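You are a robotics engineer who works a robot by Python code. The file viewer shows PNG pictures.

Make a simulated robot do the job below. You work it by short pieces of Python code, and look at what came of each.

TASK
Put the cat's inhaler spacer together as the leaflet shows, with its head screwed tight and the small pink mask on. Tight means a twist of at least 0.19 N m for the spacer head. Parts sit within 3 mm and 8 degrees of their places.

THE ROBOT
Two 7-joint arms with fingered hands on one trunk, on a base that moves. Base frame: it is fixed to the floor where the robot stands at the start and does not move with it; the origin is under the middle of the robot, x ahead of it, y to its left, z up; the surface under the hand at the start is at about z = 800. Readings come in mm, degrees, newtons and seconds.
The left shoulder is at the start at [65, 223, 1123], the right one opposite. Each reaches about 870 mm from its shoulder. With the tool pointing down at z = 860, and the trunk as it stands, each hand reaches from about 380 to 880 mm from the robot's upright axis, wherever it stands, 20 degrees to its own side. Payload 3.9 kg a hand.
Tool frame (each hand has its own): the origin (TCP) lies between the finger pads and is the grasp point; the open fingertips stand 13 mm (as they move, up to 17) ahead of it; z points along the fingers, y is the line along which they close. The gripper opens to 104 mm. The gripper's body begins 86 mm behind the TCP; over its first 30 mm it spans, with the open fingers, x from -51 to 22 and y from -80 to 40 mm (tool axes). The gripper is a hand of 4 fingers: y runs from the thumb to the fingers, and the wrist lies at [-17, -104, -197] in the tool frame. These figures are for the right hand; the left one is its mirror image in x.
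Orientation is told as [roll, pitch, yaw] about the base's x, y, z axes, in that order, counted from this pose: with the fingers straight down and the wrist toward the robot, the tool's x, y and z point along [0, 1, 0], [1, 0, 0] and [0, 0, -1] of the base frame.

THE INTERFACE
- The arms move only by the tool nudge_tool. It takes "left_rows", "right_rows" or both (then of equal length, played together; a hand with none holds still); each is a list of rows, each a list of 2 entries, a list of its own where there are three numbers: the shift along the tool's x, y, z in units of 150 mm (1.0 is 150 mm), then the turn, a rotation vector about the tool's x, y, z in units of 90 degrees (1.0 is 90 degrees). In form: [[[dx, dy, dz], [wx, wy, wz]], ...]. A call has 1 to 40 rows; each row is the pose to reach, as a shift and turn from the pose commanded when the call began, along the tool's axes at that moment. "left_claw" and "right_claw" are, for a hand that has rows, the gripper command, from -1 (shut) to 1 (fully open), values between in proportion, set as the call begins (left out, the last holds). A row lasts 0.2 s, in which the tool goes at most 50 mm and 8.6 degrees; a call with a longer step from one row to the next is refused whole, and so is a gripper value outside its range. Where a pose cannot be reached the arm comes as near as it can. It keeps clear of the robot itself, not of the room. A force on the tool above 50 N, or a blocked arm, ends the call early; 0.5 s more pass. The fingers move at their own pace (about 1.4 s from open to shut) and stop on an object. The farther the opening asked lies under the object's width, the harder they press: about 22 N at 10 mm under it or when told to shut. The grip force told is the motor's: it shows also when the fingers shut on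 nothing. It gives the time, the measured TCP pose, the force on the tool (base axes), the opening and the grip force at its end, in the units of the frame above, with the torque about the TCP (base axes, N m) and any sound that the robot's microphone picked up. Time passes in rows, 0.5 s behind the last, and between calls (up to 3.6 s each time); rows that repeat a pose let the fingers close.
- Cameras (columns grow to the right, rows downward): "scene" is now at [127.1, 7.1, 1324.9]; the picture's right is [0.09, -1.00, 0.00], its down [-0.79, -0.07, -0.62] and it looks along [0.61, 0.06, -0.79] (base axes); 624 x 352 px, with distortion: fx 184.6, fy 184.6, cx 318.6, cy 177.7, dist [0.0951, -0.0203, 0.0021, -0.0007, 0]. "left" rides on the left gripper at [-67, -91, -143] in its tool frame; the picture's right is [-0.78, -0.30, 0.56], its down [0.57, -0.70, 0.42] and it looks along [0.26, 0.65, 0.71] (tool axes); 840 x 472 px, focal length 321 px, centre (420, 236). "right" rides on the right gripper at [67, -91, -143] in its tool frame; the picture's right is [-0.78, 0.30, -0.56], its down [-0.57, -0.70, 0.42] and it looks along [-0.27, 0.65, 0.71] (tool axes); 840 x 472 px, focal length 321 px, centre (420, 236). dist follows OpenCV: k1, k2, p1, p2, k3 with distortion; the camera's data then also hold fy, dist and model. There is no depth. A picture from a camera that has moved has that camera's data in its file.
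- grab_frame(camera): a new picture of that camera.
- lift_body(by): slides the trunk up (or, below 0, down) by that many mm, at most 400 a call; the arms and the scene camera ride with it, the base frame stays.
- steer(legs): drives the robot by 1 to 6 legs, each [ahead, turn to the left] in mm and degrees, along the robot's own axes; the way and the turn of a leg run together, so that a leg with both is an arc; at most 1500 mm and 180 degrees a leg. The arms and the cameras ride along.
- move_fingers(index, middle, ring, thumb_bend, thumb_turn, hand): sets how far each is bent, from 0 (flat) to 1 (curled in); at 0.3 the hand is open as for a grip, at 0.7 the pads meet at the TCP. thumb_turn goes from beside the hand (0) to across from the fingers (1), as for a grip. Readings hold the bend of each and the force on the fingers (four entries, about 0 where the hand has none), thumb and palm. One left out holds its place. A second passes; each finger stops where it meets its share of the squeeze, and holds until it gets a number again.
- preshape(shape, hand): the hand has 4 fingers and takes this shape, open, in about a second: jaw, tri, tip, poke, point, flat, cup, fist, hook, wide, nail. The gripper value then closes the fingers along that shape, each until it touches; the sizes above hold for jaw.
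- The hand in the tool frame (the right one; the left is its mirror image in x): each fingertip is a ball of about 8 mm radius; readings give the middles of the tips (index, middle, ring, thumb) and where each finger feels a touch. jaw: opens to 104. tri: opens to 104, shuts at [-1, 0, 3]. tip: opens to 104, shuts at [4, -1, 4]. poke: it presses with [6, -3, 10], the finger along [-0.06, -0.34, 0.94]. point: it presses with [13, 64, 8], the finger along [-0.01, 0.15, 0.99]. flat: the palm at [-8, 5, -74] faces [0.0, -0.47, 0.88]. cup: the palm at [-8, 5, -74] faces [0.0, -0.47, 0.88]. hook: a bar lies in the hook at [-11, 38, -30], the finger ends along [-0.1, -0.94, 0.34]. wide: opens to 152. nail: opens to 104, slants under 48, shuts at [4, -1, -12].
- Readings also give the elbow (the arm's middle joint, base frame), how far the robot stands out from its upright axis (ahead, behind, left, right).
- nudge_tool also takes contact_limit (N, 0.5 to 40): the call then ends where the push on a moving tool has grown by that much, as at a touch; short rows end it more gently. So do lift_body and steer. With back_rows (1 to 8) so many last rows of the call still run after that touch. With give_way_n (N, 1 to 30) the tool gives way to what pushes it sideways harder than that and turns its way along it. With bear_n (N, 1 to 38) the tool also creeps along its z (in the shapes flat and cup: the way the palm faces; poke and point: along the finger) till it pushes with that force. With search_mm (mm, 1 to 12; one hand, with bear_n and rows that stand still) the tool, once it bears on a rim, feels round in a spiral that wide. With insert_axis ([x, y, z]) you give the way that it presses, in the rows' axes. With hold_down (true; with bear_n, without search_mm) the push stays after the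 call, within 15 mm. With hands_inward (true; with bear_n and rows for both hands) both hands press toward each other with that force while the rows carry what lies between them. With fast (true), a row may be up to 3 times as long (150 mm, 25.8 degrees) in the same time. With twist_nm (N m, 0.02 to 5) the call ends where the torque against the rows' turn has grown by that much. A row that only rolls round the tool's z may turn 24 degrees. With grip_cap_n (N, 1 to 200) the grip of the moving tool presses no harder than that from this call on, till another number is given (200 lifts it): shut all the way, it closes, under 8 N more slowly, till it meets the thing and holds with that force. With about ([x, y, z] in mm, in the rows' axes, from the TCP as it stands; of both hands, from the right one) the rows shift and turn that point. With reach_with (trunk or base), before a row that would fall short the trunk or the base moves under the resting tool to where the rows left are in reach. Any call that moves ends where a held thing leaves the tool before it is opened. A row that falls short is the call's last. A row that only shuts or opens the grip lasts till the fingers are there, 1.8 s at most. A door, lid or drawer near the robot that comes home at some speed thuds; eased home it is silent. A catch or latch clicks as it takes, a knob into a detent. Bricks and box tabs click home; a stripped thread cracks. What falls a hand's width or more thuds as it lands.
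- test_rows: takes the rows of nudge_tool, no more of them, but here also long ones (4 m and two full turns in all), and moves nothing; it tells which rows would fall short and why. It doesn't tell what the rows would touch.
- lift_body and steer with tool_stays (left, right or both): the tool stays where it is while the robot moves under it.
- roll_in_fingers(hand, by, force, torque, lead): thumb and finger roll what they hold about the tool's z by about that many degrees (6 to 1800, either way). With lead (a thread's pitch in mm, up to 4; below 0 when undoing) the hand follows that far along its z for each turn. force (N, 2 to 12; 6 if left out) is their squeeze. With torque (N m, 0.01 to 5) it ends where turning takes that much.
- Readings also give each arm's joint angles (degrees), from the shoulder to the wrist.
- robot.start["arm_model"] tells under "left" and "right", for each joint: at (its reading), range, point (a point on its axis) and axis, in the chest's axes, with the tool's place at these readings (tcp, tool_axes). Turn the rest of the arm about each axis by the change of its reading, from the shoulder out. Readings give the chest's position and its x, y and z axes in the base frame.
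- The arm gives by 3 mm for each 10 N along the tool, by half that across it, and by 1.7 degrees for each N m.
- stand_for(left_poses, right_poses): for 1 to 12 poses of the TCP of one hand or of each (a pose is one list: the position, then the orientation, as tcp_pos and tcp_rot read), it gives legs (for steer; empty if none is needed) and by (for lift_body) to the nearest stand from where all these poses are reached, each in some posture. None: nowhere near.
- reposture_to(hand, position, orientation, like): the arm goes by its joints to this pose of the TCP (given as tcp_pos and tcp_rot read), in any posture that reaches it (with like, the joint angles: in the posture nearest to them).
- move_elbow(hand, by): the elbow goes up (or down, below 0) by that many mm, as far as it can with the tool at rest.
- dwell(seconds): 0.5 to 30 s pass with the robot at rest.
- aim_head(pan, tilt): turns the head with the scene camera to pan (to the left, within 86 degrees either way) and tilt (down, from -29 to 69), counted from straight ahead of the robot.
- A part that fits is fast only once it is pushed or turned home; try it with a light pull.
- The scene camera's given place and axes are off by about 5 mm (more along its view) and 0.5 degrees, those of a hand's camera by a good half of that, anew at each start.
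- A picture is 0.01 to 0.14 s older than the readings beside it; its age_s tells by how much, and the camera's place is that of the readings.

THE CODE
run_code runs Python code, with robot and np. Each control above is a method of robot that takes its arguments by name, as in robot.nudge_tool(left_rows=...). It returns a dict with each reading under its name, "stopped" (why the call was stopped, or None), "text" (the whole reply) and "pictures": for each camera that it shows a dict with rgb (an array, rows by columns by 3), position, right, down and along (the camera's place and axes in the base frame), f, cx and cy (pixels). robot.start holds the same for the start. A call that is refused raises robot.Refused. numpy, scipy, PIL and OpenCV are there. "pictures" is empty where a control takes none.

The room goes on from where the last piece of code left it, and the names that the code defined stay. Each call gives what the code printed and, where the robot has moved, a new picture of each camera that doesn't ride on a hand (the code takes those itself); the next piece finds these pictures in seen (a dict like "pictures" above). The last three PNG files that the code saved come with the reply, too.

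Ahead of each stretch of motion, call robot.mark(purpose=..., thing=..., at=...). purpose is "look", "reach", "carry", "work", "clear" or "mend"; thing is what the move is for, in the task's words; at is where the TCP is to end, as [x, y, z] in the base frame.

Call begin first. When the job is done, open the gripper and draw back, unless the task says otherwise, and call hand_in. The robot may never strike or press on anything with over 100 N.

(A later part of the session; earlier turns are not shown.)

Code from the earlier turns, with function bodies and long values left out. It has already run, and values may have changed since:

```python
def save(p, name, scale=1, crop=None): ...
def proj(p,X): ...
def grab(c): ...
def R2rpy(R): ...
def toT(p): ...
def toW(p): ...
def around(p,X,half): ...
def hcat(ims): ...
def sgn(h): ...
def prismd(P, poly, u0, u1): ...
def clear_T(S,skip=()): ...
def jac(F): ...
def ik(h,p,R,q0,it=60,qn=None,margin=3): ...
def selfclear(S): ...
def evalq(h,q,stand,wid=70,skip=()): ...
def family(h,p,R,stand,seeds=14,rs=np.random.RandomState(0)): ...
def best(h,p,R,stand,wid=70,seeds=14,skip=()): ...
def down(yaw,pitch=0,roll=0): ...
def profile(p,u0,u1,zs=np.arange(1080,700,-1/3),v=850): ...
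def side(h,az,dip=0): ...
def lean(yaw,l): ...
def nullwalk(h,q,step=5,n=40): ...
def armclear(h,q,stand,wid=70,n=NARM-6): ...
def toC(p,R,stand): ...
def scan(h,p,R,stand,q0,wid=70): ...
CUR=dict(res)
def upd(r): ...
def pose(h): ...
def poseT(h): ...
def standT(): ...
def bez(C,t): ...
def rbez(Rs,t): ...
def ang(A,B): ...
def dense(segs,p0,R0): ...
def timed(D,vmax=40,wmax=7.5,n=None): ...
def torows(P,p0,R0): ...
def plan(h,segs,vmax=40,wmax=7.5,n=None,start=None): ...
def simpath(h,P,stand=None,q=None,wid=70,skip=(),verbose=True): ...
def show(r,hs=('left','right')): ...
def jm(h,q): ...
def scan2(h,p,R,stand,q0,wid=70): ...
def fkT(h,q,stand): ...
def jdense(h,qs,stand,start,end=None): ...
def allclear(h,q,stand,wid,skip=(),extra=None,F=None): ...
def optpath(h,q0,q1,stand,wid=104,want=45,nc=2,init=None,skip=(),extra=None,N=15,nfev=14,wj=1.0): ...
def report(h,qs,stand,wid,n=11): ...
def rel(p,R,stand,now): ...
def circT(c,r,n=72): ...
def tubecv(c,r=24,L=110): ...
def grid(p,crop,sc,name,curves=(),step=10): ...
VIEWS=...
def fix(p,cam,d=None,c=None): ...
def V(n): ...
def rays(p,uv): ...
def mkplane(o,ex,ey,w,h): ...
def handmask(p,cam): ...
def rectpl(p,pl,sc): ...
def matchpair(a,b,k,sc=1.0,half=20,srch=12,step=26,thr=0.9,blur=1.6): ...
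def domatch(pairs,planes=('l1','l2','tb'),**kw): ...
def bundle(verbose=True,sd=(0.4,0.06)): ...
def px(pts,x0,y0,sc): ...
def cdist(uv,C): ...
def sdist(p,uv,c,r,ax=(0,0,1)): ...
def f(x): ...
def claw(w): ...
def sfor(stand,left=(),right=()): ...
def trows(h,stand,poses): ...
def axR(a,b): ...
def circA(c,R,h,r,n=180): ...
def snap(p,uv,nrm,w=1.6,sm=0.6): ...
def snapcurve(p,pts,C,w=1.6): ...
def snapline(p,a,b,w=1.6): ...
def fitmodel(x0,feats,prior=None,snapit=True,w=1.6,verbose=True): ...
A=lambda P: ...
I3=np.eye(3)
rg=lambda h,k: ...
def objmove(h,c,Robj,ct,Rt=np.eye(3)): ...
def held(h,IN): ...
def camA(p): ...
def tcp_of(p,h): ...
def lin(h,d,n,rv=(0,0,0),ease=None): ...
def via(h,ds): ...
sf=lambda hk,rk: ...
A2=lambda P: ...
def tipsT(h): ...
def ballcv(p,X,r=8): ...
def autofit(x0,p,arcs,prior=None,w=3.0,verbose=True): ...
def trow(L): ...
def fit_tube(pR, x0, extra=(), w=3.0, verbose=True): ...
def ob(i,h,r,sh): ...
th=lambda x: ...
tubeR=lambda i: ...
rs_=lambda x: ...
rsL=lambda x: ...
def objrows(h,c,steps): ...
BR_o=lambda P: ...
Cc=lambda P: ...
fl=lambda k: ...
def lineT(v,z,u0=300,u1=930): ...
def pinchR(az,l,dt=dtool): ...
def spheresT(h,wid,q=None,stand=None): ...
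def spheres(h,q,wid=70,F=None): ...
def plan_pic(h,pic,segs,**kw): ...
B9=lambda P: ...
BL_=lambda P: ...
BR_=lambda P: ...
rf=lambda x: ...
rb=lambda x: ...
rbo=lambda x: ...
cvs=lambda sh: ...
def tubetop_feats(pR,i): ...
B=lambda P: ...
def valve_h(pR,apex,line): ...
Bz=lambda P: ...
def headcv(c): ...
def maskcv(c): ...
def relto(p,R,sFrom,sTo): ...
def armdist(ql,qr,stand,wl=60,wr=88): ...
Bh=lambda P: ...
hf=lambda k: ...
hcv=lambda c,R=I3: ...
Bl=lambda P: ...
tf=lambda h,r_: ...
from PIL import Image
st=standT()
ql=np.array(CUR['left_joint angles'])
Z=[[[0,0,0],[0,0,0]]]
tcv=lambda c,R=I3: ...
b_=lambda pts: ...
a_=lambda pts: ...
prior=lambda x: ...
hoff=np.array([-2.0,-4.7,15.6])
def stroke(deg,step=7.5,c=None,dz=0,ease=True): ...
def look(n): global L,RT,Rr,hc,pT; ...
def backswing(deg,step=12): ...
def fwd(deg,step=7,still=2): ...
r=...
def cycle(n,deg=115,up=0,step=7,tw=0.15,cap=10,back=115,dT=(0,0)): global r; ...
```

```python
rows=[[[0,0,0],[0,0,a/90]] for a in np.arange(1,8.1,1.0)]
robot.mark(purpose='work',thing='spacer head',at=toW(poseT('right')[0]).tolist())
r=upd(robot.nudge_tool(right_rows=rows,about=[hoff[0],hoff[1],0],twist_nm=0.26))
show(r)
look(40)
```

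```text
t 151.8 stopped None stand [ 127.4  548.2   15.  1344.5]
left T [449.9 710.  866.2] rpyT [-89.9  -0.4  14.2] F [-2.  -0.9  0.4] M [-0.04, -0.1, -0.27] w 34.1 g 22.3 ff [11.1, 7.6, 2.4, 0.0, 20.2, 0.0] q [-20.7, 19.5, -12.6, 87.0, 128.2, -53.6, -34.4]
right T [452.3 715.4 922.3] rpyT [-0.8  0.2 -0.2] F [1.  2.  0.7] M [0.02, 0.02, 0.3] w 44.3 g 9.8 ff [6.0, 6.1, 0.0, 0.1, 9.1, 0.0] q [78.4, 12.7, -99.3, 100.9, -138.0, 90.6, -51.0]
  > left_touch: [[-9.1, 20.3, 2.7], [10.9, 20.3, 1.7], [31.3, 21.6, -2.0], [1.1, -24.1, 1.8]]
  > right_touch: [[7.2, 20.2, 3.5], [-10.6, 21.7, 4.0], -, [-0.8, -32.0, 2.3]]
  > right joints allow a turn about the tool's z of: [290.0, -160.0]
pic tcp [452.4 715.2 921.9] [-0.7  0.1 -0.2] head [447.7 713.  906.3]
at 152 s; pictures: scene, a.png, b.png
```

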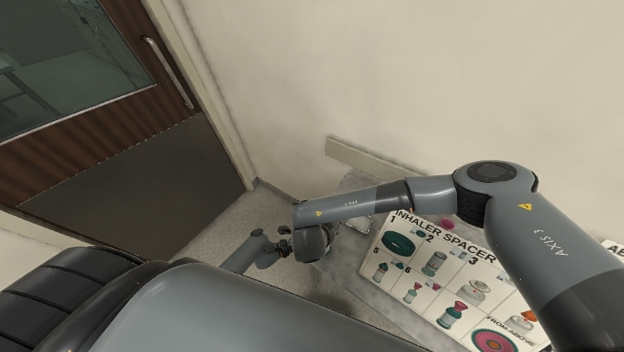

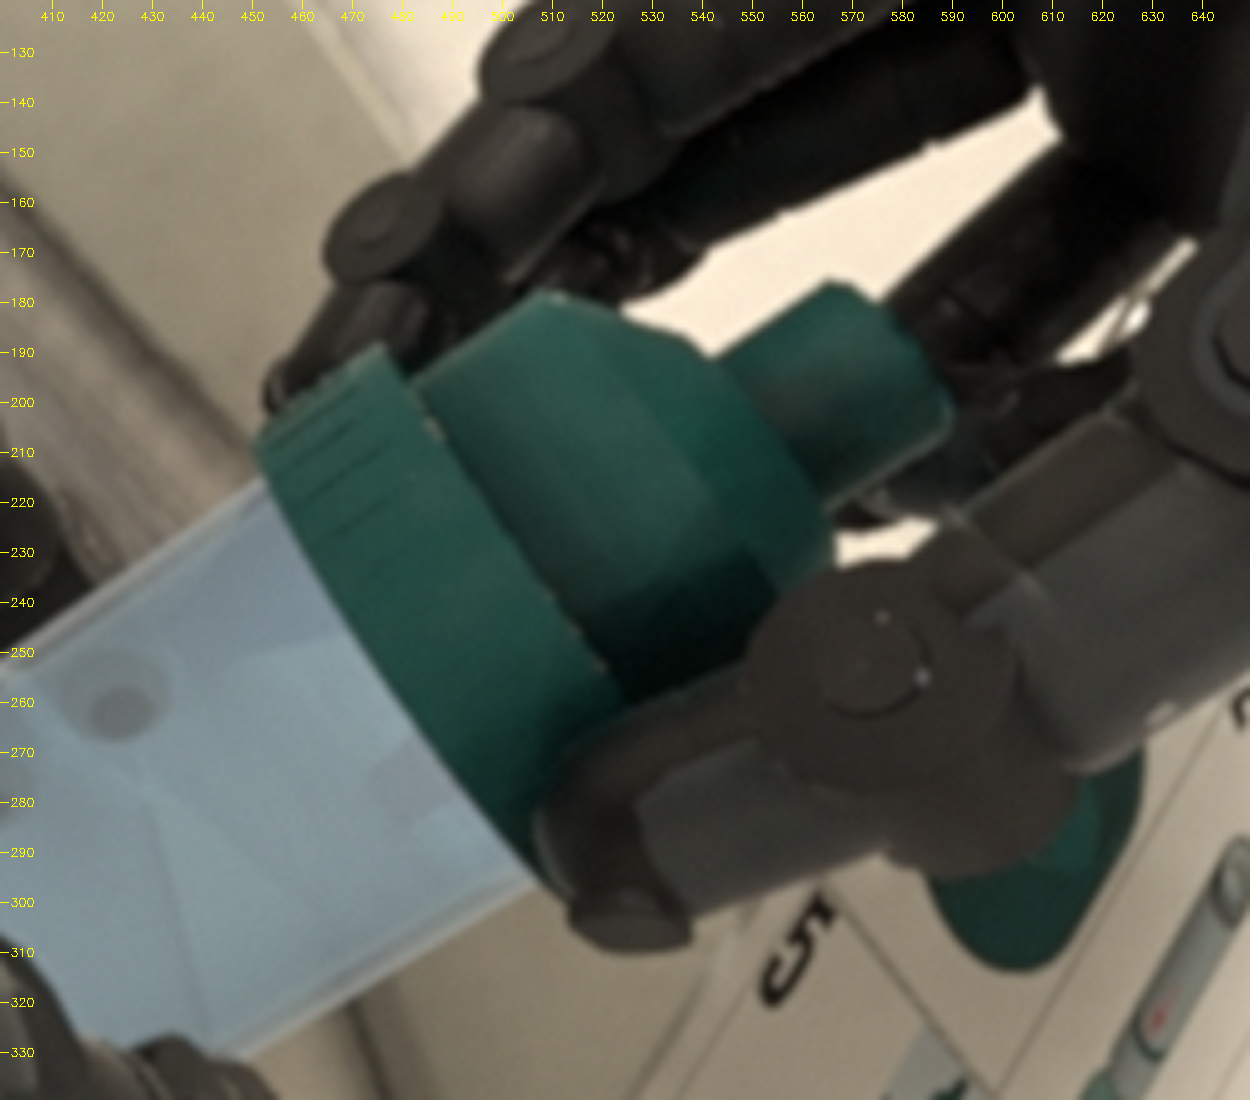

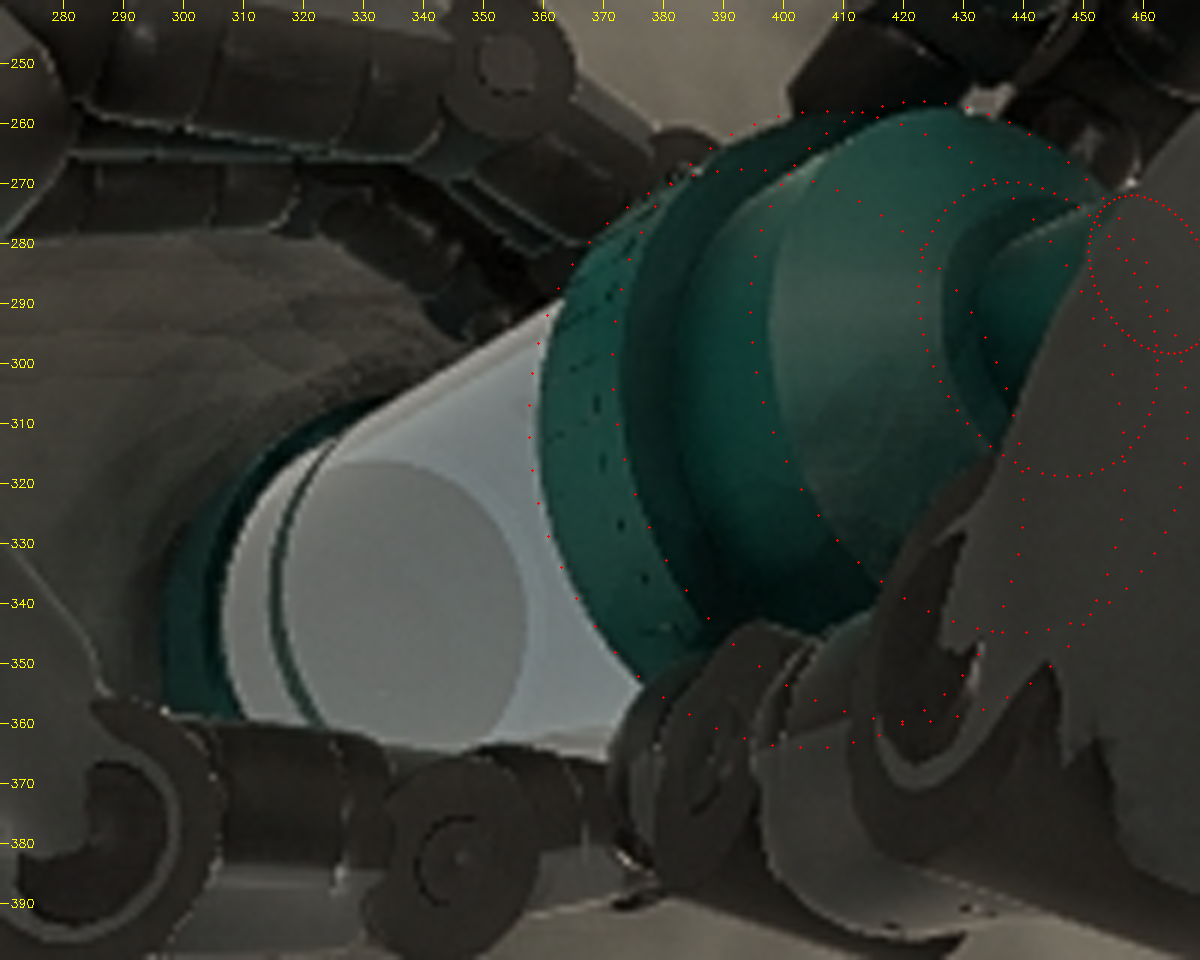

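```python
g=robot.grab_frame(camera='left');print(g['text']);print([k for k in g])
print(r['text'])
```

```text
taken
['stopped', 'text', 'taken', 'pictures']
t: 151.8
left_tcp_pos: [639.7, 545.2, 866.2]
left_tcp_rot: [-89.9, -0.4, -3.0]
left_wrist_force: [-2.2, -0.3, 0.4]
left_wrist_torque: [-0.04, -0.1, -0.27]
left_gripper_width: 34.1
left_gripper_force: 22.3
left_shape: jaw
left_bend: [0.57, 0.57, 0.55, 0.59, 1.0]
left_finger forces: [11.1, 7.6, 2.4, 0.0, 20.2, 0.0]
left_fingertips: [[-9.9, 25.3, 4.3], [10.6, 25.1, 3.9], [31.8, 27.0, 0.0], [1.3, -29.2, 3.4]]
left_touch: [[-9.1, 20.3, 2.7], [10.9, 20.3, 1.7], [31.3, 21.6, -2.0], [1.1, -24.1, 1.8]]
left_joint angles: [-20.7, 19.5, -12.6, 87.0, 128.2, -53.6, -34.4]
left_elbow: [283.2, 794.6, 1080.9]
right_tcp_pos: [643.6, 549.7, 922.3]
right_tcp_rot: [-0.8, 0.2, -17.4]
right_wrist_force: [1.5, 1.6, 0.7]
right_wrist_torque: [0.02, 0.02, 0.3]
right_gripper_width: 44.3
right_gripper_force: 9.8
right_shape: tri
right_bend: [0.56, 0.55, 1.0, 0.51, 1.0]
right_finger forces: [6.0, 6.1, 0.0, 0.1, 9.1, 0.0]
right_fingertips: [[8.7, 24.7, 3.9], [-10.8, 28.0, 3.1], [-30.1, -3.5, -64.4], [-0.6, -38.2, 3.1]]
right_touch: [[7.2, 20.2, 3.5], [-10.6, 21.7, 4.0], -, [-0.8, -32.0, 2.3]]
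right_joint angles: [78.4, 12.7, -99.3, 100.9, -138.0, 90.6, -51.0]
right_elbow: [643.0, 282.9, 1285.3]
right joints allow a turn about the tool's z of: [290.0, -160.0]
trunk travel left (down, up): [-797.0, 143.0]
robot x, y, heading: [284.6, 487.7, -2.3]
stands out: [436.0, 235.0, 373.0, 287.0]
chest position: [283.8, 486.0, 1344.5]
chest axes: [[0.9992, -0.0389, 0.0], [0.0389, 0.9992, -0.0001], [0.0, 0.0001, 1.0]]
head pan, tilt: [18.1, 52.1]
at 152 s; pictures: none, as the robot has not moved
```

```python
print(list(VIEWS))
mk0=np.array([781.,347,800.9]);ims=[]
for n in VIEWS:
    p=V(n)
    try:
        X=toW(mk0+[0,0,25]);uv=proj(p,X)[0];d=(X-p['position'])@p['along']
        H,Wd=p['rgb'].shape[:2]
        if d>0 and 10<uv[0]<Wd-10 and 10<uv[1]<H-10:
            col=p['rgb'][int(uv[1]),int(uv[0])]
            print(n,np.round(uv),round(d),col,np.round(toT(p['position'])))
    except Exception as e: print(n,e)
```

```text
['S0', 'S1', 'S2', 'L0', 'L1', 'R0', 'R1', 'R2', 'R3', 'R4', 'R5', 'R6', 'S3', 'S4', 'S5', 'R7', 'L2', 'R8', 'L3', 'R9', 'L4', 'R10', 'L5', 'R11', 'L6', 'L7', 'L9', 'R13', 'L12', 'S6', 'L21', 'R23', 'S7', 'L22', 'R24', 'L30', 'R30', 'L31', 'R31', 'L32', 'R32', 'L33', 'R33', 'L34', 'R34', 'L35', 'R35', 'L36', 'R36', 'L37', 'R37', 'L38', 'R38', 'L39', 'R39', 'L40', 'R40']
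S0 [311. 120.] 851 [225 218 198] [ 111.   43. 1330.]
S1 [313. 164.] 1085 [229 219 201] [ 112.   44. 1629.]
S2 [312. 137.] 929 [144 139 126] [ 111.   43. 1430.]
L0 [587.  14.] 584 [175 178 167] [ 144.  479. 1242.]
L1 [609. 125.] 798 [232 221 201] [ 145.  480. 1541.]
R0 [364. 124.] 516 [247 232 206] [ 377.  184. 1168.]
R1 [307. 213.] 730 [62 15 24] [ 377.  184. 1468.]
R2 [243. 460.] 615 [176 168 153] [ 263. -276.  970.]
R3 [231. 452.] 553 [64 64 61] [ 309. -215.  934.]
R4 [232. 452.] 554 [68 67 64] [ 309. -215.  934.]
R5 [231. 452.] 554 [66 65 63] [ 309. -215.  934.]
R6 [511. 131.] 545 [252 237 212] [240. 162. 988.]
S3 [415. 143.] 845 [225 220 204] [  83.   72. 1426.]
S5 [413. 169.] 800 [232 224 206] [ 154.  561. 1429.]
L6 [446.  17.] 370 [110  56  66] [ 641.  736. 1001.]
L9 [259. 235.] 584 [75 77 75] [ 383.  797. 1083.]
S6 [403. 186.] 899 [220 217 205] [ 153.  561. 1555.]
L21 [492. 322.] 798 [104  52  62] [ 280. 1003. 1013.]
R23 [143. 431.] 308 [17  7  7] [ 766.  331. 1273.]
S7 [444. 227.] 775 [91 37 50] [ 234.  601. 1555.]
L22 [495. 290.] 688 [115 117 111] [311. 874. 943.]
L30 [491. 276.] 645 [126 134 138] [326. 821. 930.]
L31 [491. 276.] 645 [111 119 123] [326. 821. 930.]
L32 [491. 276.] 645 [114 122 126] [326. 821. 930.]
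L33 [491. 276.] 645 [109 117 120] [326. 821. 930.]
L34 [491. 275.] 645 [119 129 132] [326. 820. 930.]
R34 [512. 129.] 588 [116  59  68] [ 415.  816. 1066.]
L35 [491. 276.] 645 [121 130 136] [326. 821. 930.]
L36 [491. 275.] 645 [70 76 78] [326. 821. 930.]
R36 [514. 127.] 585 [121  61  72] [ 416.  818. 1063.]
L37 [490. 277.] 643 [108 117 121] [328. 820. 931.]
R37 [513. 126.] 583 [109  55  64] [ 417.  815. 1063.]
L38 [490. 276.] 644 [85 93 95] [327. 820. 932.]
R38 [515. 128.] 585 [114  57  69] [ 416.  817. 1063.]
L39 [489. 275.] 644 [117 126 133] [328. 820. 932.]
R39 [627. 304.] 534 [26 23 20] [ 354.  770. 1063.]
L40 [488. 274.] 645 [125 137 141] [328. 820. 931.]
R40 [606. 266.] 559 [64 62 55] [ 362.  782. 1063.]
at 152 s; pictures: none, as the robot has not moved
```

```python
mk0=np.array([782.,349,800.9]);ims=[]
for n,half in (('R23',45),('L6',35),('R36',24),('R1',24),('L21',20),('S7',14)):
    p=V(n);ims.append(grid(p,around(p,toW(mk0+[0,0,25]),half),int(round(220/half)),None,maskcv(mk0)))
a=hcat(ims[:3]);b=hcat(ims[3:]);Wm=max(a.shape[1],b.shape[1])
Image.fromarray(np.vstack([np.pad(i,((0,4),(0,Wm-i.shape[1]),(0,0))) for i in (a,b)])).save('a.png')
grid(V('R23'),(90,385,200,472),10,'b.png')
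```

```text
at 152 s; pictures: a.png, b.png
```

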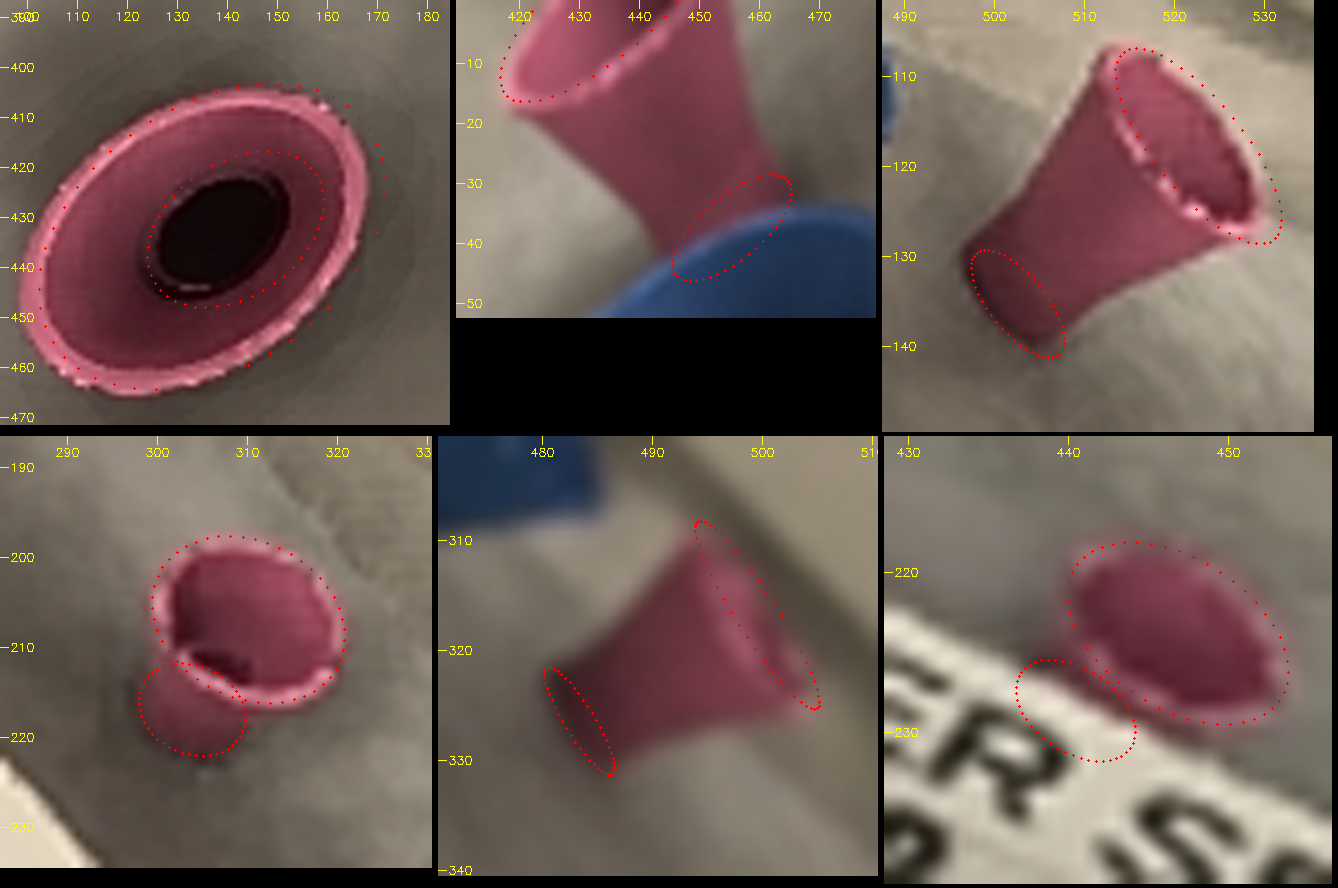

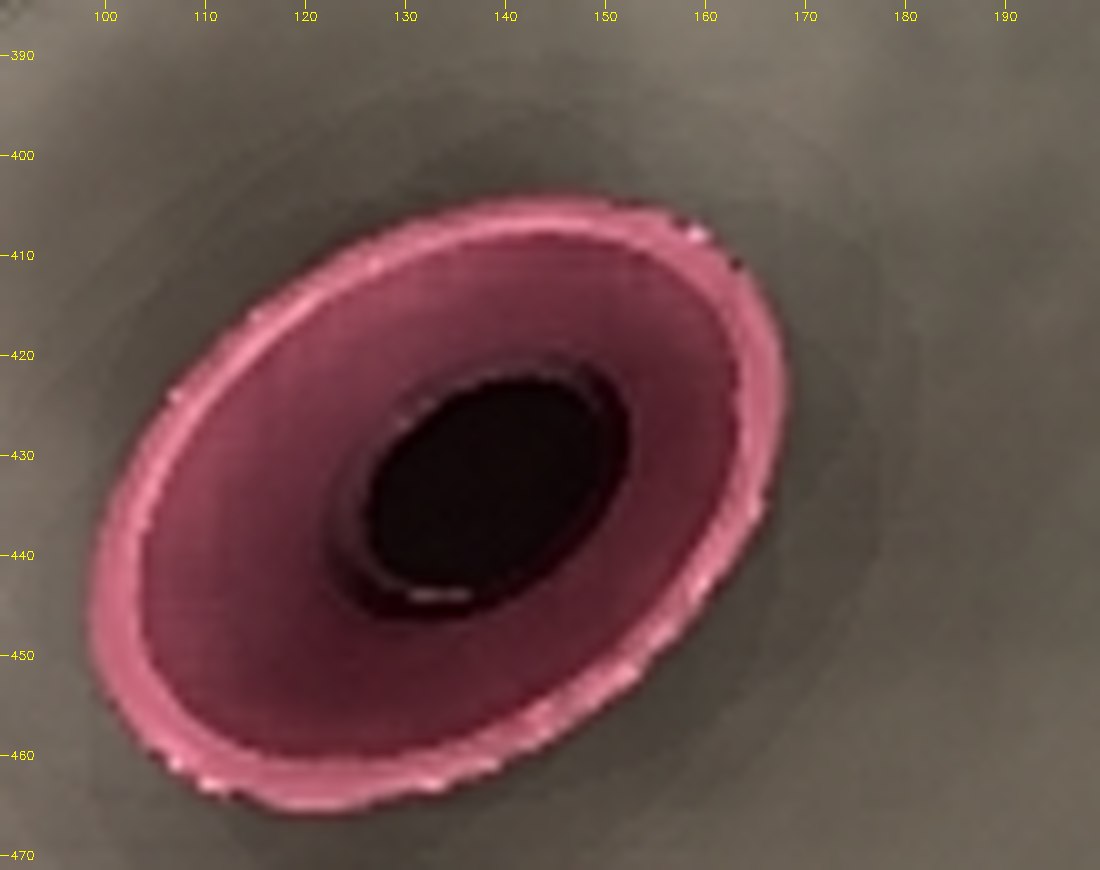

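```python
R23=V('R23');R36=V('R36')
grid(R36,(490,100,540,148),20,'a.png')
c_=lambda pts:px(pts,90,385,10)
for yw in (-85,-75,-65,-55,-45):
    q=np.array([51,61,-91,60,-124,60,-59.])
    q,e=ik('right',*toC(np.array([782,349,849.]),down(yw),st),q)
    m=evalq('right',q,st,72);ks=sorted(m,key=m.get)[:4]
    print(yw,np.round(q).astype(int),round(e,1),[(k,round(m[k])) for k in ks])
```

```text
-85 [  59   42  -86   47 -120   79  -51] 0.0 [('wall', 3), ('rail', 13), ('blue', 49), ('leaf1', 77)]
-75 [  59   45  -88   54 -123   75  -55] 0.0 [('rail', 21), ('wall', 22), ('blue', 51), ('leaf1', 77)]
-65 [  60   49  -90   60 -126   70  -59] 0.0 [('rail', 24), ('wall', 42), ('blue', 54), ('leaf1', 75)]
-55 [  60   52  -92   65 -130   65  -63] 0.0 [('rail', 17), ('wall', 38), ('blue', 59), ('leaf1', 61)]
-45 [  60   55  -93   70 -133   60  -68] 0.0 [('rail', 11), ('wall', 32), ('leaf1', 48), ('blue', 65)]
at 152 s; pictures: a.png
```

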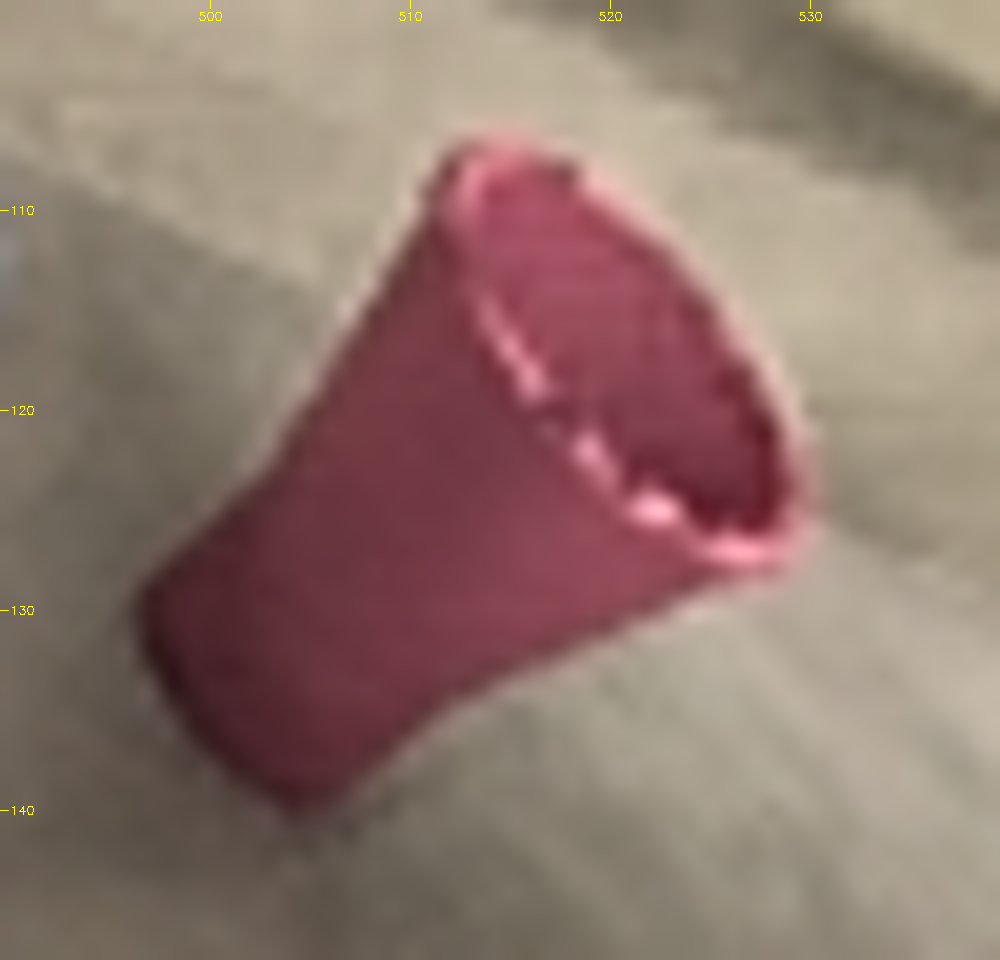

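```python
p0,R0=poseT('right');Rm=down(-66)
moff=np.array([-1.7,-4.0,0]);mk0=np.array([782.,350.5,800.9])
hovM=np.r_[(mk0-Rm@moff)[:2],905.]
zt=1130
segs=[([p0+[0,0,150],np.array([500,700,zt]),np.array([620,600,zt])],[R0,down(-5),down(-25)]),
      ([np.array([740,500,zt]),np.array([hovM[0]-4,hovM[1],zt+10]),hovM+[0,0,140],hovM],[down(-45),Rm,Rm,Rm])]
P,rows=plan('right',segs,vmax=44,wmax=7.8)
Q=simpath('right',P,wid=76,verbose=1,skip=('tube',))
print([round(armdist(np.array(CUR['left_joint angles']),q,st,48,76)) for q in Q[:6]])
print(robot.test_rows(right_rows=rows)['text'])
```

```text
0 [453. 715. 943.] [  80   14  -97  103 -136   92  -52]  [('self', 60), ('leaf1', 117)]
1 [456. 714. 984.] [  84   17  -93  107 -132   95  -53]  [('self', 63), ('leaf1', 123)]
2 [ 463.  711. 1025.] [  87   21  -90  111 -128   97  -54]  [('self', 69), ('leaf1', 127)]
3 [ 478.  703. 1062.] [  89   26  -86  113 -124   99  -56]  [('self', 82), ('leaf1', 124)]
4 [ 501.  689. 1093.] [  91   32  -83  115 -121  100  -58]  [('self', 102), ('leaf1', 110)]
5 [ 531.  669. 1114.] [  91   38  -81  115 -118  100  -60]  [('leaf1', 88), ('self', 127)]
6 [ 563.  645. 1124.] [  91   44  -81  115 -117  100  -61]  [('leaf1', 71), ('self', 156)]
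7 [ 596.  620. 1129.] [  90   49  -81  113 -117   99  -62]  [('leaf1', 68), ('self', 185)]
8 [ 627.  594. 1130.] [  89   53  -81  111 -116   98  -63]  [('leaf1', 71), ('wall', 178)]
9 [ 657.  565. 1130.] [  88   57  -81  109 -116   98  -64]  [('leaf1', 62), ('wall', 150)]
10 [ 684.  533. 1130.] [  87   61  -82  106 -116   97  -65]  [('leaf1', 71), ('wall', 126)]
11 [ 708.  500. 1128.] [  86   64  -82  103 -116   96  -66]  [('leaf1', 90), ('wall', 104)]
12 [ 729.  465. 1123.] [  84   67  -83  100 -116   96  -66]  [('wall', 85), ('leaf1', 108)]
13 [ 749.  429. 1113.] [  83   69  -83   96 -116   94  -66]  [('wall', 70), ('leaf1', 125)]
14 [ 764.  396. 1095.] [  80   70  -84   92 -116   92  -65]  [('wall', 57), ('rail', 130)]
15 [ 775.  371. 1064.] [  77   70  -86   88 -117   89  -64]  [('wall', 49), ('rail', 99)]
16 [ 781.  356. 1026.] [  74   68  -87   84 -119   86  -63]  [('wall', 43), ('rail', 63)]
17 [784. 350. 986.] [  71   64  -88   80 -120   82  -61]  [('rail', 33), ('wall', 38)]
18 [785. 348. 944.] [  68   60  -89   75 -122   79  -60]  [('rail', 23), ('wall', 37)]
19 [785. 348. 917.] [  66   57  -90   71 -123   77  -59]  [('rail', 21), ('wall', 37)]
20 [785. 348. 905.] [  65   56  -90   69 -124   76  -59]  [('rail', 21), ('wall', 37)]
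[46, 87, 128, 154, 171, 201]
every row is in reach
right fingertips at the last pose, as now bent (base frame): [[860.0, 74.0, 900.0], [841.0, 70.0, 900.0], [818.0, 98.0, 968.0], [844.0, 135.0, 901.0]]
at 152 s; pictures: scene
```

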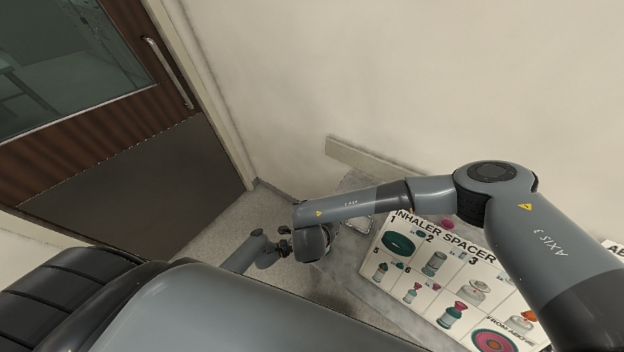

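```python
robot.mark(purpose='reach',thing='small pink mask',at=toW(hovM).tolist())
r=upd(robot.nudge_tool(right_rows=Z+rows,right_claw=claw(74)))
show(r)
pl=grab('left');pr=grab('right')
VIEWS['L41']=(pl,'left');VIEWS['R41']=(pr,'right')
L=V('L41');Rr=V('R41');pT,RT=tcp_of(pr,'right');print(pT,R2rpy(RT))
grid(L,(360,120,650,360),4,'a.png')
save(pr,'r.png')
grid(Rr,around(Rr,toW(mk0+[0,0,28]),55),9,'b.png',maskcv(mk0))
```

```text
t 157.5 stopped None stand [ 128.4  549.2   15.  1342.3]
left T [450.4 710.3 866.1] rpyT [-89.8  -0.2  14.6] F [-0.3 -0.1  0.3] M [0.02, -0.02, 0.01] w 34.6 g 21.9 ff [11.1, 7.0, 2.4, 0.0, 20.5, 0.0] q [-21.2, 19.6, -12.5, 87.6, 128.2, -53.0, -34.2]
right T [780.9 342.5 904.6] rpyT [  0.3   0.4 -66.6] F [-0.2 -0.2  0.2] M [0.0, 0.0, 0.0] w 74.1 g 0.1 ff [0.1, 0.1, 0.1, 0.1, 0.0, 0.0] q [64.1, 57.5, -89.3, 71.0, -123.5, 75.6, -58.2]
  > left_touch: [[-8.9, 20.2, 3.2], [11.0, 19.5, 2.5], [32.0, 20.9, -2.2], [-0.2, -23.7, 1.4]]
  > right joints allow a turn about the tool's z of: [70.0, -80.0]
[781.1 342.8 903.4] [  0.3   0.4 -66.7]
at 158 s; pictures: scene, a.png, r.png, b.png
```

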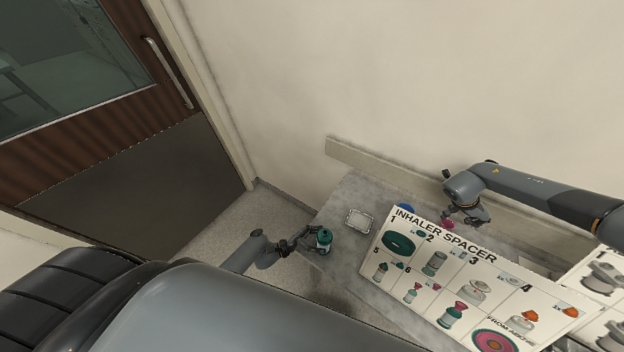

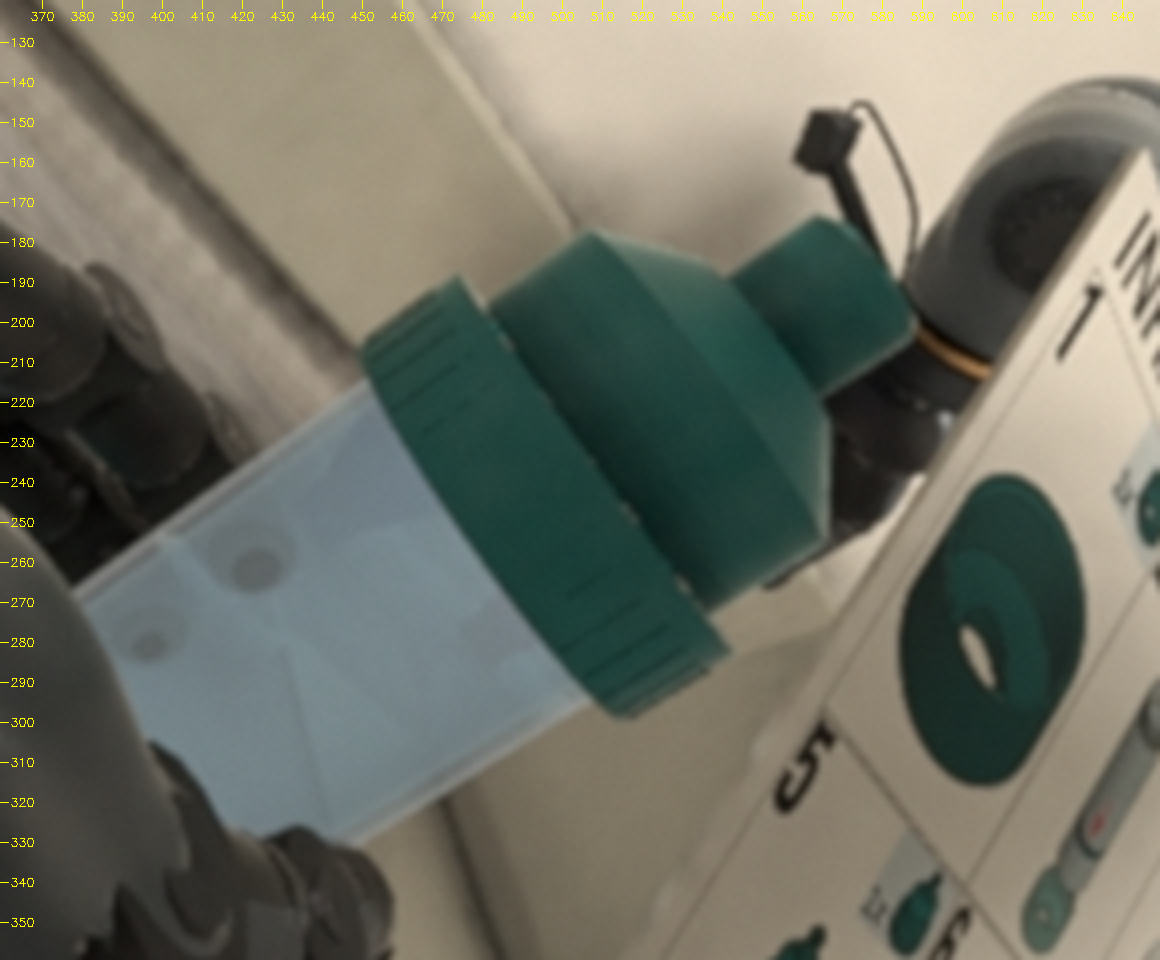

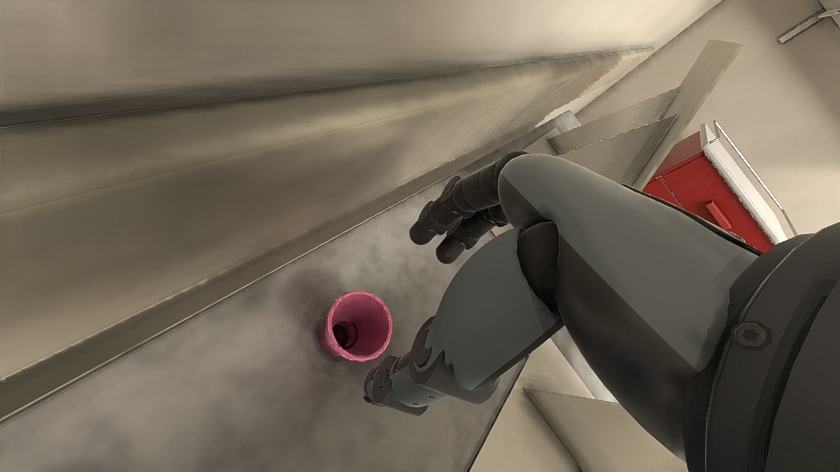

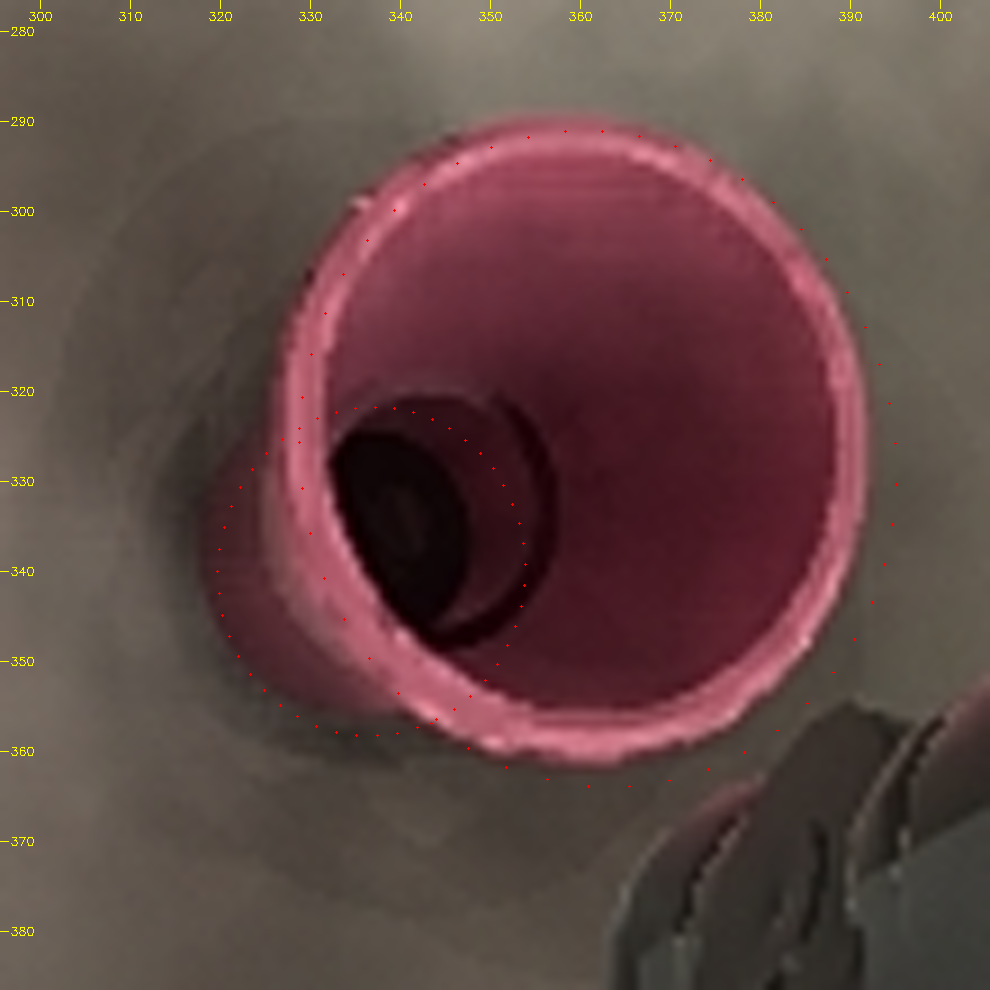

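```python
cr=[int(a) for a in around(Rr,toW(mk0+[0,0,28]),55)];print(cr)
d_=lambda pts:px(pts,cr[0],cr[1],9);e_=lambda pts:px(pts,490,100,20)
def mo(h,r,i=None):
    return lambda x:(np.array([x[0],x[1],800.9])+(x[i:i+3] if i else 0),I3,h(x) if callable(h) else h,r(x) if callable(r) else r)
feats=[
(Rr,'c',d_([(560,113),(650,128),(740,175),(810,250),(855,340),(868,440),(855,550),(810,650),(730,722),(620,765),(520,757),(420,715),(330,620),(280,500),(277,400),(305,280),(370,190),(460,133)]),mo(lambda x:x[2],lambda x:x[3]),1),
(Rr,'c',d_([(560,157),(650,168),(730,210),(790,280),(828,370),(835,460),(815,560),(760,650),(680,700),(590,710),(500,690),(420,630),(350,530),(327,430),(335,320),(390,230),(470,172)]),mo(lambda x:x[2],lambda x:x[5]),0.6),
(Rr,'c',d_([(240,435),(208,490),(200,550),(220,620),(265,680),(330,712)]),mo(0,lambda x:x[4]),1),
(R23,'c',c_([(540,196),(660,210),(750,280),(788,380),(770,500),(700,615),(590,715),(450,785),(320,812),(200,785),(115,700),(88,600),(115,480),(200,365),(320,270),(430,215)]),mo(lambda x:x[2],lambda x:x[3],6),1),
(R36,'c',e_([(135,600),(150,670),(195,745),(260,800),(310,812)]),mo(0,lambda x:x[4],9),1),
(R36,'c',e_([(460,140),(510,128),(590,175),(690,262),(770,375),(812,480),(805,550),(765,578)]),mo(lambda x:x[2],lambda x:x[3],9),1),
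]
x0=np.r_[782,351,46,23.3,13,20.5,np.zeros(6)]
x=fitmodel(x0,feats,lambda x:np.r_[x[6:9]/1.5,x[9:12]/3],w=1.2)
xm=x.copy();mk1=np.array([x[0],x[1],800.9])
mcv=lambda c,R=I3:[circA(c,R,h,r_,60) for h,r_ in((0,xm[4]),(xm[2],xm[3]))]
a=grid(Rr,cr,6,None,mcv(mk1));b=grid(R36,(490,100,540,148),13,None,mcv(mk1+x[9:12]))
Image.fromarray(hcat([a,b])).save('a.png')
print('mask in tool',RT.T@(mk1-pT))
```

```text
[296, 277, 406, 387]
x [784.07, 349.94, 45.85, 23.26, 14.2, 20.37, -0.6, 1.16, 1.08, 0.96, 0.11, -0.7] +- [0.09, 0.24, 0.45, 0.08, 0.22, 0.12, 0.17, 0.29, 1.43, 1.54, 2.04, 1.17]
  res [(78, -0.02, 0.46), (89, 0.02, 0.22), (30, 0.01, 0.24), (89, 0.05, 0.26), (36, -0.03, 0.15), (38, -0.03, 0.29)]
mask in tool [  4.9  -4.6 102.6]
at 158 s; pictures: a.png
```

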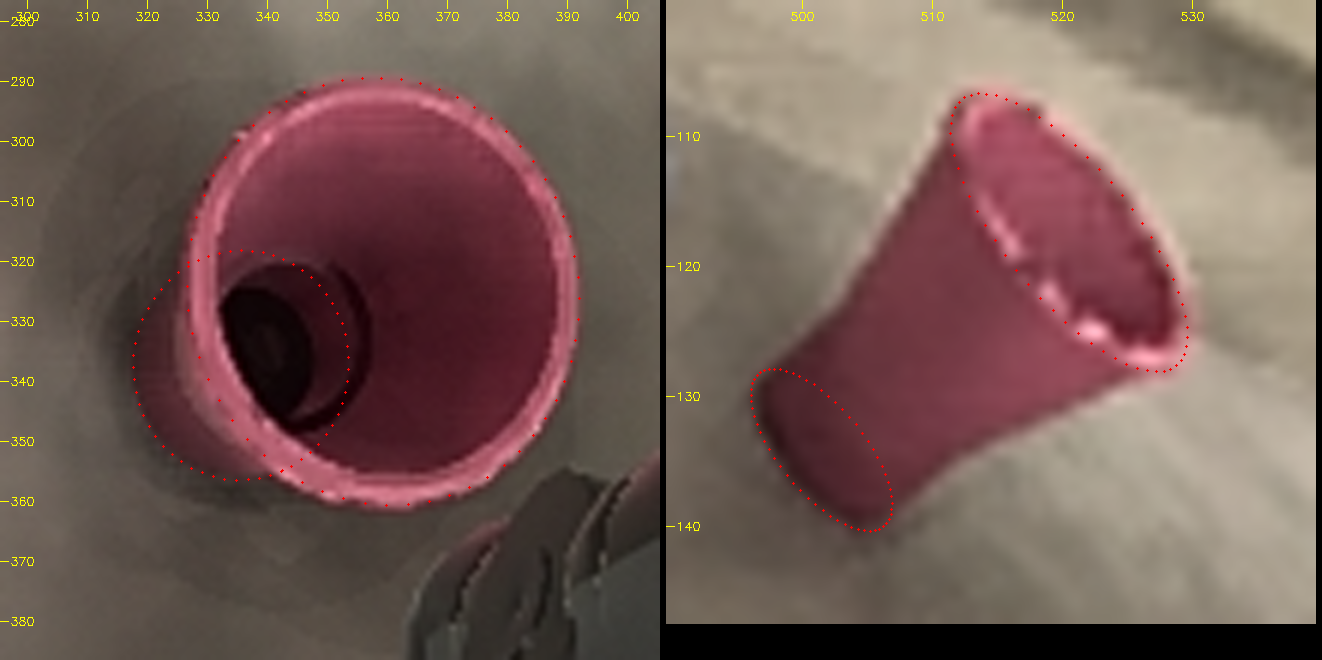

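```python
moff=np.array([-1.7,-3.8,0]);Rm=down(-66.5)
gM=np.r_[(mk1-Rm@moff)[:2],849.0];print(gM)
P,rows=plan_pic('right',pr,[([np.r_[gM[:2],895.],np.r_[gM[:2],880.],gM],[Rm,Rm,Rm])],vmax=14)
print(len(rows),{k:round(v) for k,v in evalq('right',simpath('right',P,wid=68,verbose=False)[-1],standT(),68).items()})
robot.mark(purpose='reach',thing='small pink mask',at=toW(gM).tolist())
r=upd(robot.nudge_tool(right_rows=rows,right_claw=claw(68)))
show(r,('right',));print(r['right_fingertips'])
pr=grab('right');VIEWS['R42']=(pr,'right');Rr=V('R42');pT,RT=tcp_of(pr,'right');print(pT,R2rpy(RT),'mask in tool',RT.T@(mk1+[0,0,xm[2]]-pT))
grid(Rr,(320,210,480,400),6,'b.png',mcv(mk1))
```

```text
[787.1 347.1 849. ]
6 {'leaf1': 78, 'leaf2': 175, 'wall': 34, 'rail': 21, 'table': 96, 'absorber': 246, 'tray': 202, 'blue': 57, 'tube': 323, 'self': 240}
t 159.2 stopped None stand [ 128.4  549.4   15.  1342.3]
right T [787.9 347.5 850. ] rpyT [ -0.2  -0.2 -66. ] F [-0.8  0.4 -0.7] M [0.03, 0.0, 0.02] w 68.9 g 0.0 ff [0.1, 0.1, 0.0, 0.1, 0.1, 0.0] q [60.4, 48.6, -89.9, 59.0, -125.5, 71.0, -59.2]
  > left_touch: [[-9.0, 20.9, 2.9], [11.6, 20.1, 1.7], [32.7, 21.3, -2.4], [-0.1, -23.6, 0.5]]
  > right joints allow a turn about the tool's z of: [40.0, -80.0]
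[[10.7, 41.3, 3.8], [-11.1, 41.0, 4.1], [-30.5, -6.9, -55.2], [-0.3, -43.3, 3.5]]
[787.6 349.5 849.1] [ -0.2  -0.2 -66.3] mask in tool [-3.  -1.8  2.4]
at 159 s; pictures: scene, b.png
```

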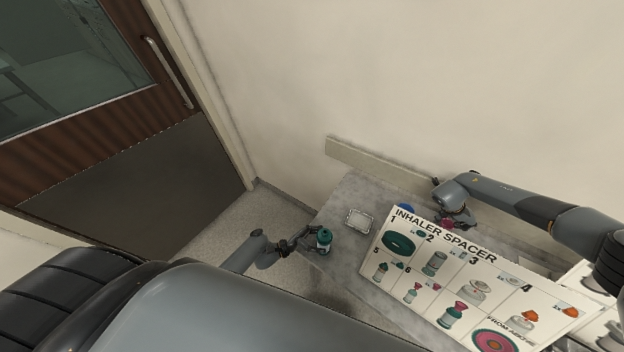

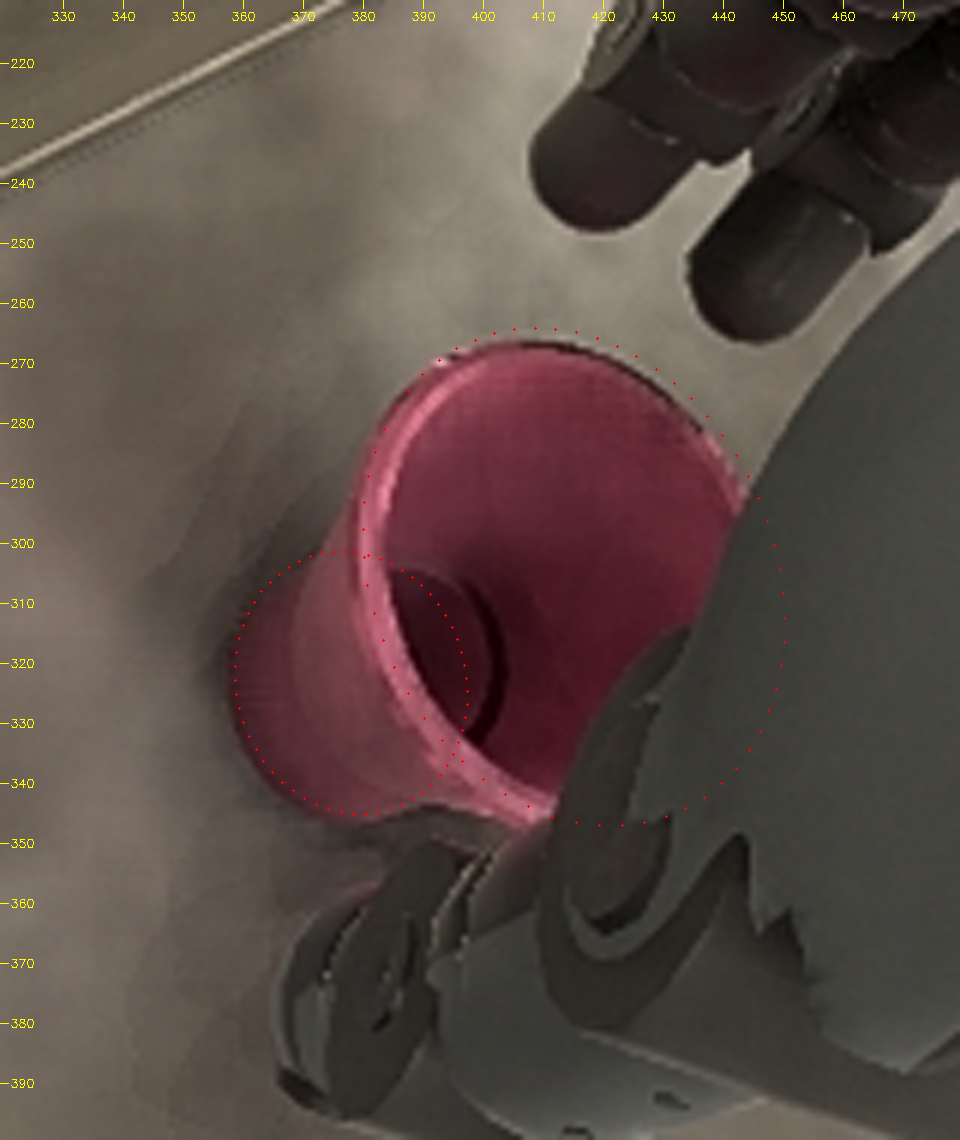

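```python
robot.mark(purpose='reach',thing='small pink mask',at=toW(gM).tolist())
r=upd(robot.nudge_tool(right_rows=Z*3,right_claw=-1,grip_cap_n=7))
show(r,('right',));print(r['right_fingertips'])
pr=grab('right');VIEWS['R43']=(pr,'right');Rr=V('R43');pT,RT=tcp_of(pr,'right');print(pT,R2rpy(RT))
grid(Rr,(320,210,480,400),6,'b.png',mcv(mk1))
```

```text
t 161.3 stopped None stand [ 128.3  549.3   15.  1342.3]
right T [787.9 347.6 849.9] rpyT [ -0.1  -0.2 -66. ] F [ 1.  -0.2 -0.2] M [0.01, 0.01, 0.03] w 37.5 g 5.0 ff [1.4, 3.6, 0.0, 0.0, 4.9, 0.1] q [60.4, 48.6, -89.9, 58.9, -125.5, 71.0, -59.2]
  > left_touch: [[-8.5, 19.1, 2.2], [11.3, 20.1, 2.0], [31.5, 21.1, -2.5], [-0.2, -24.1, 1.5]]
  > right_touch: [[6.0, 19.0, 3.5], [-8.6, 18.3, 4.7], -, [-0.9, -25.1, 4.2]]
  > right joints allow a turn about the tool's z of: [40.0, -80.0]
[[9.2, 24.3, 4.3], [-11.1, 25.3, 4.0], [-29.5, -7.3, -58.6], [0.0, -31.4, 3.6]]
[787.6 349.4 849.1] [ -0.1  -0.2 -66.3]
at 161 s; pictures: scene, b.png
```

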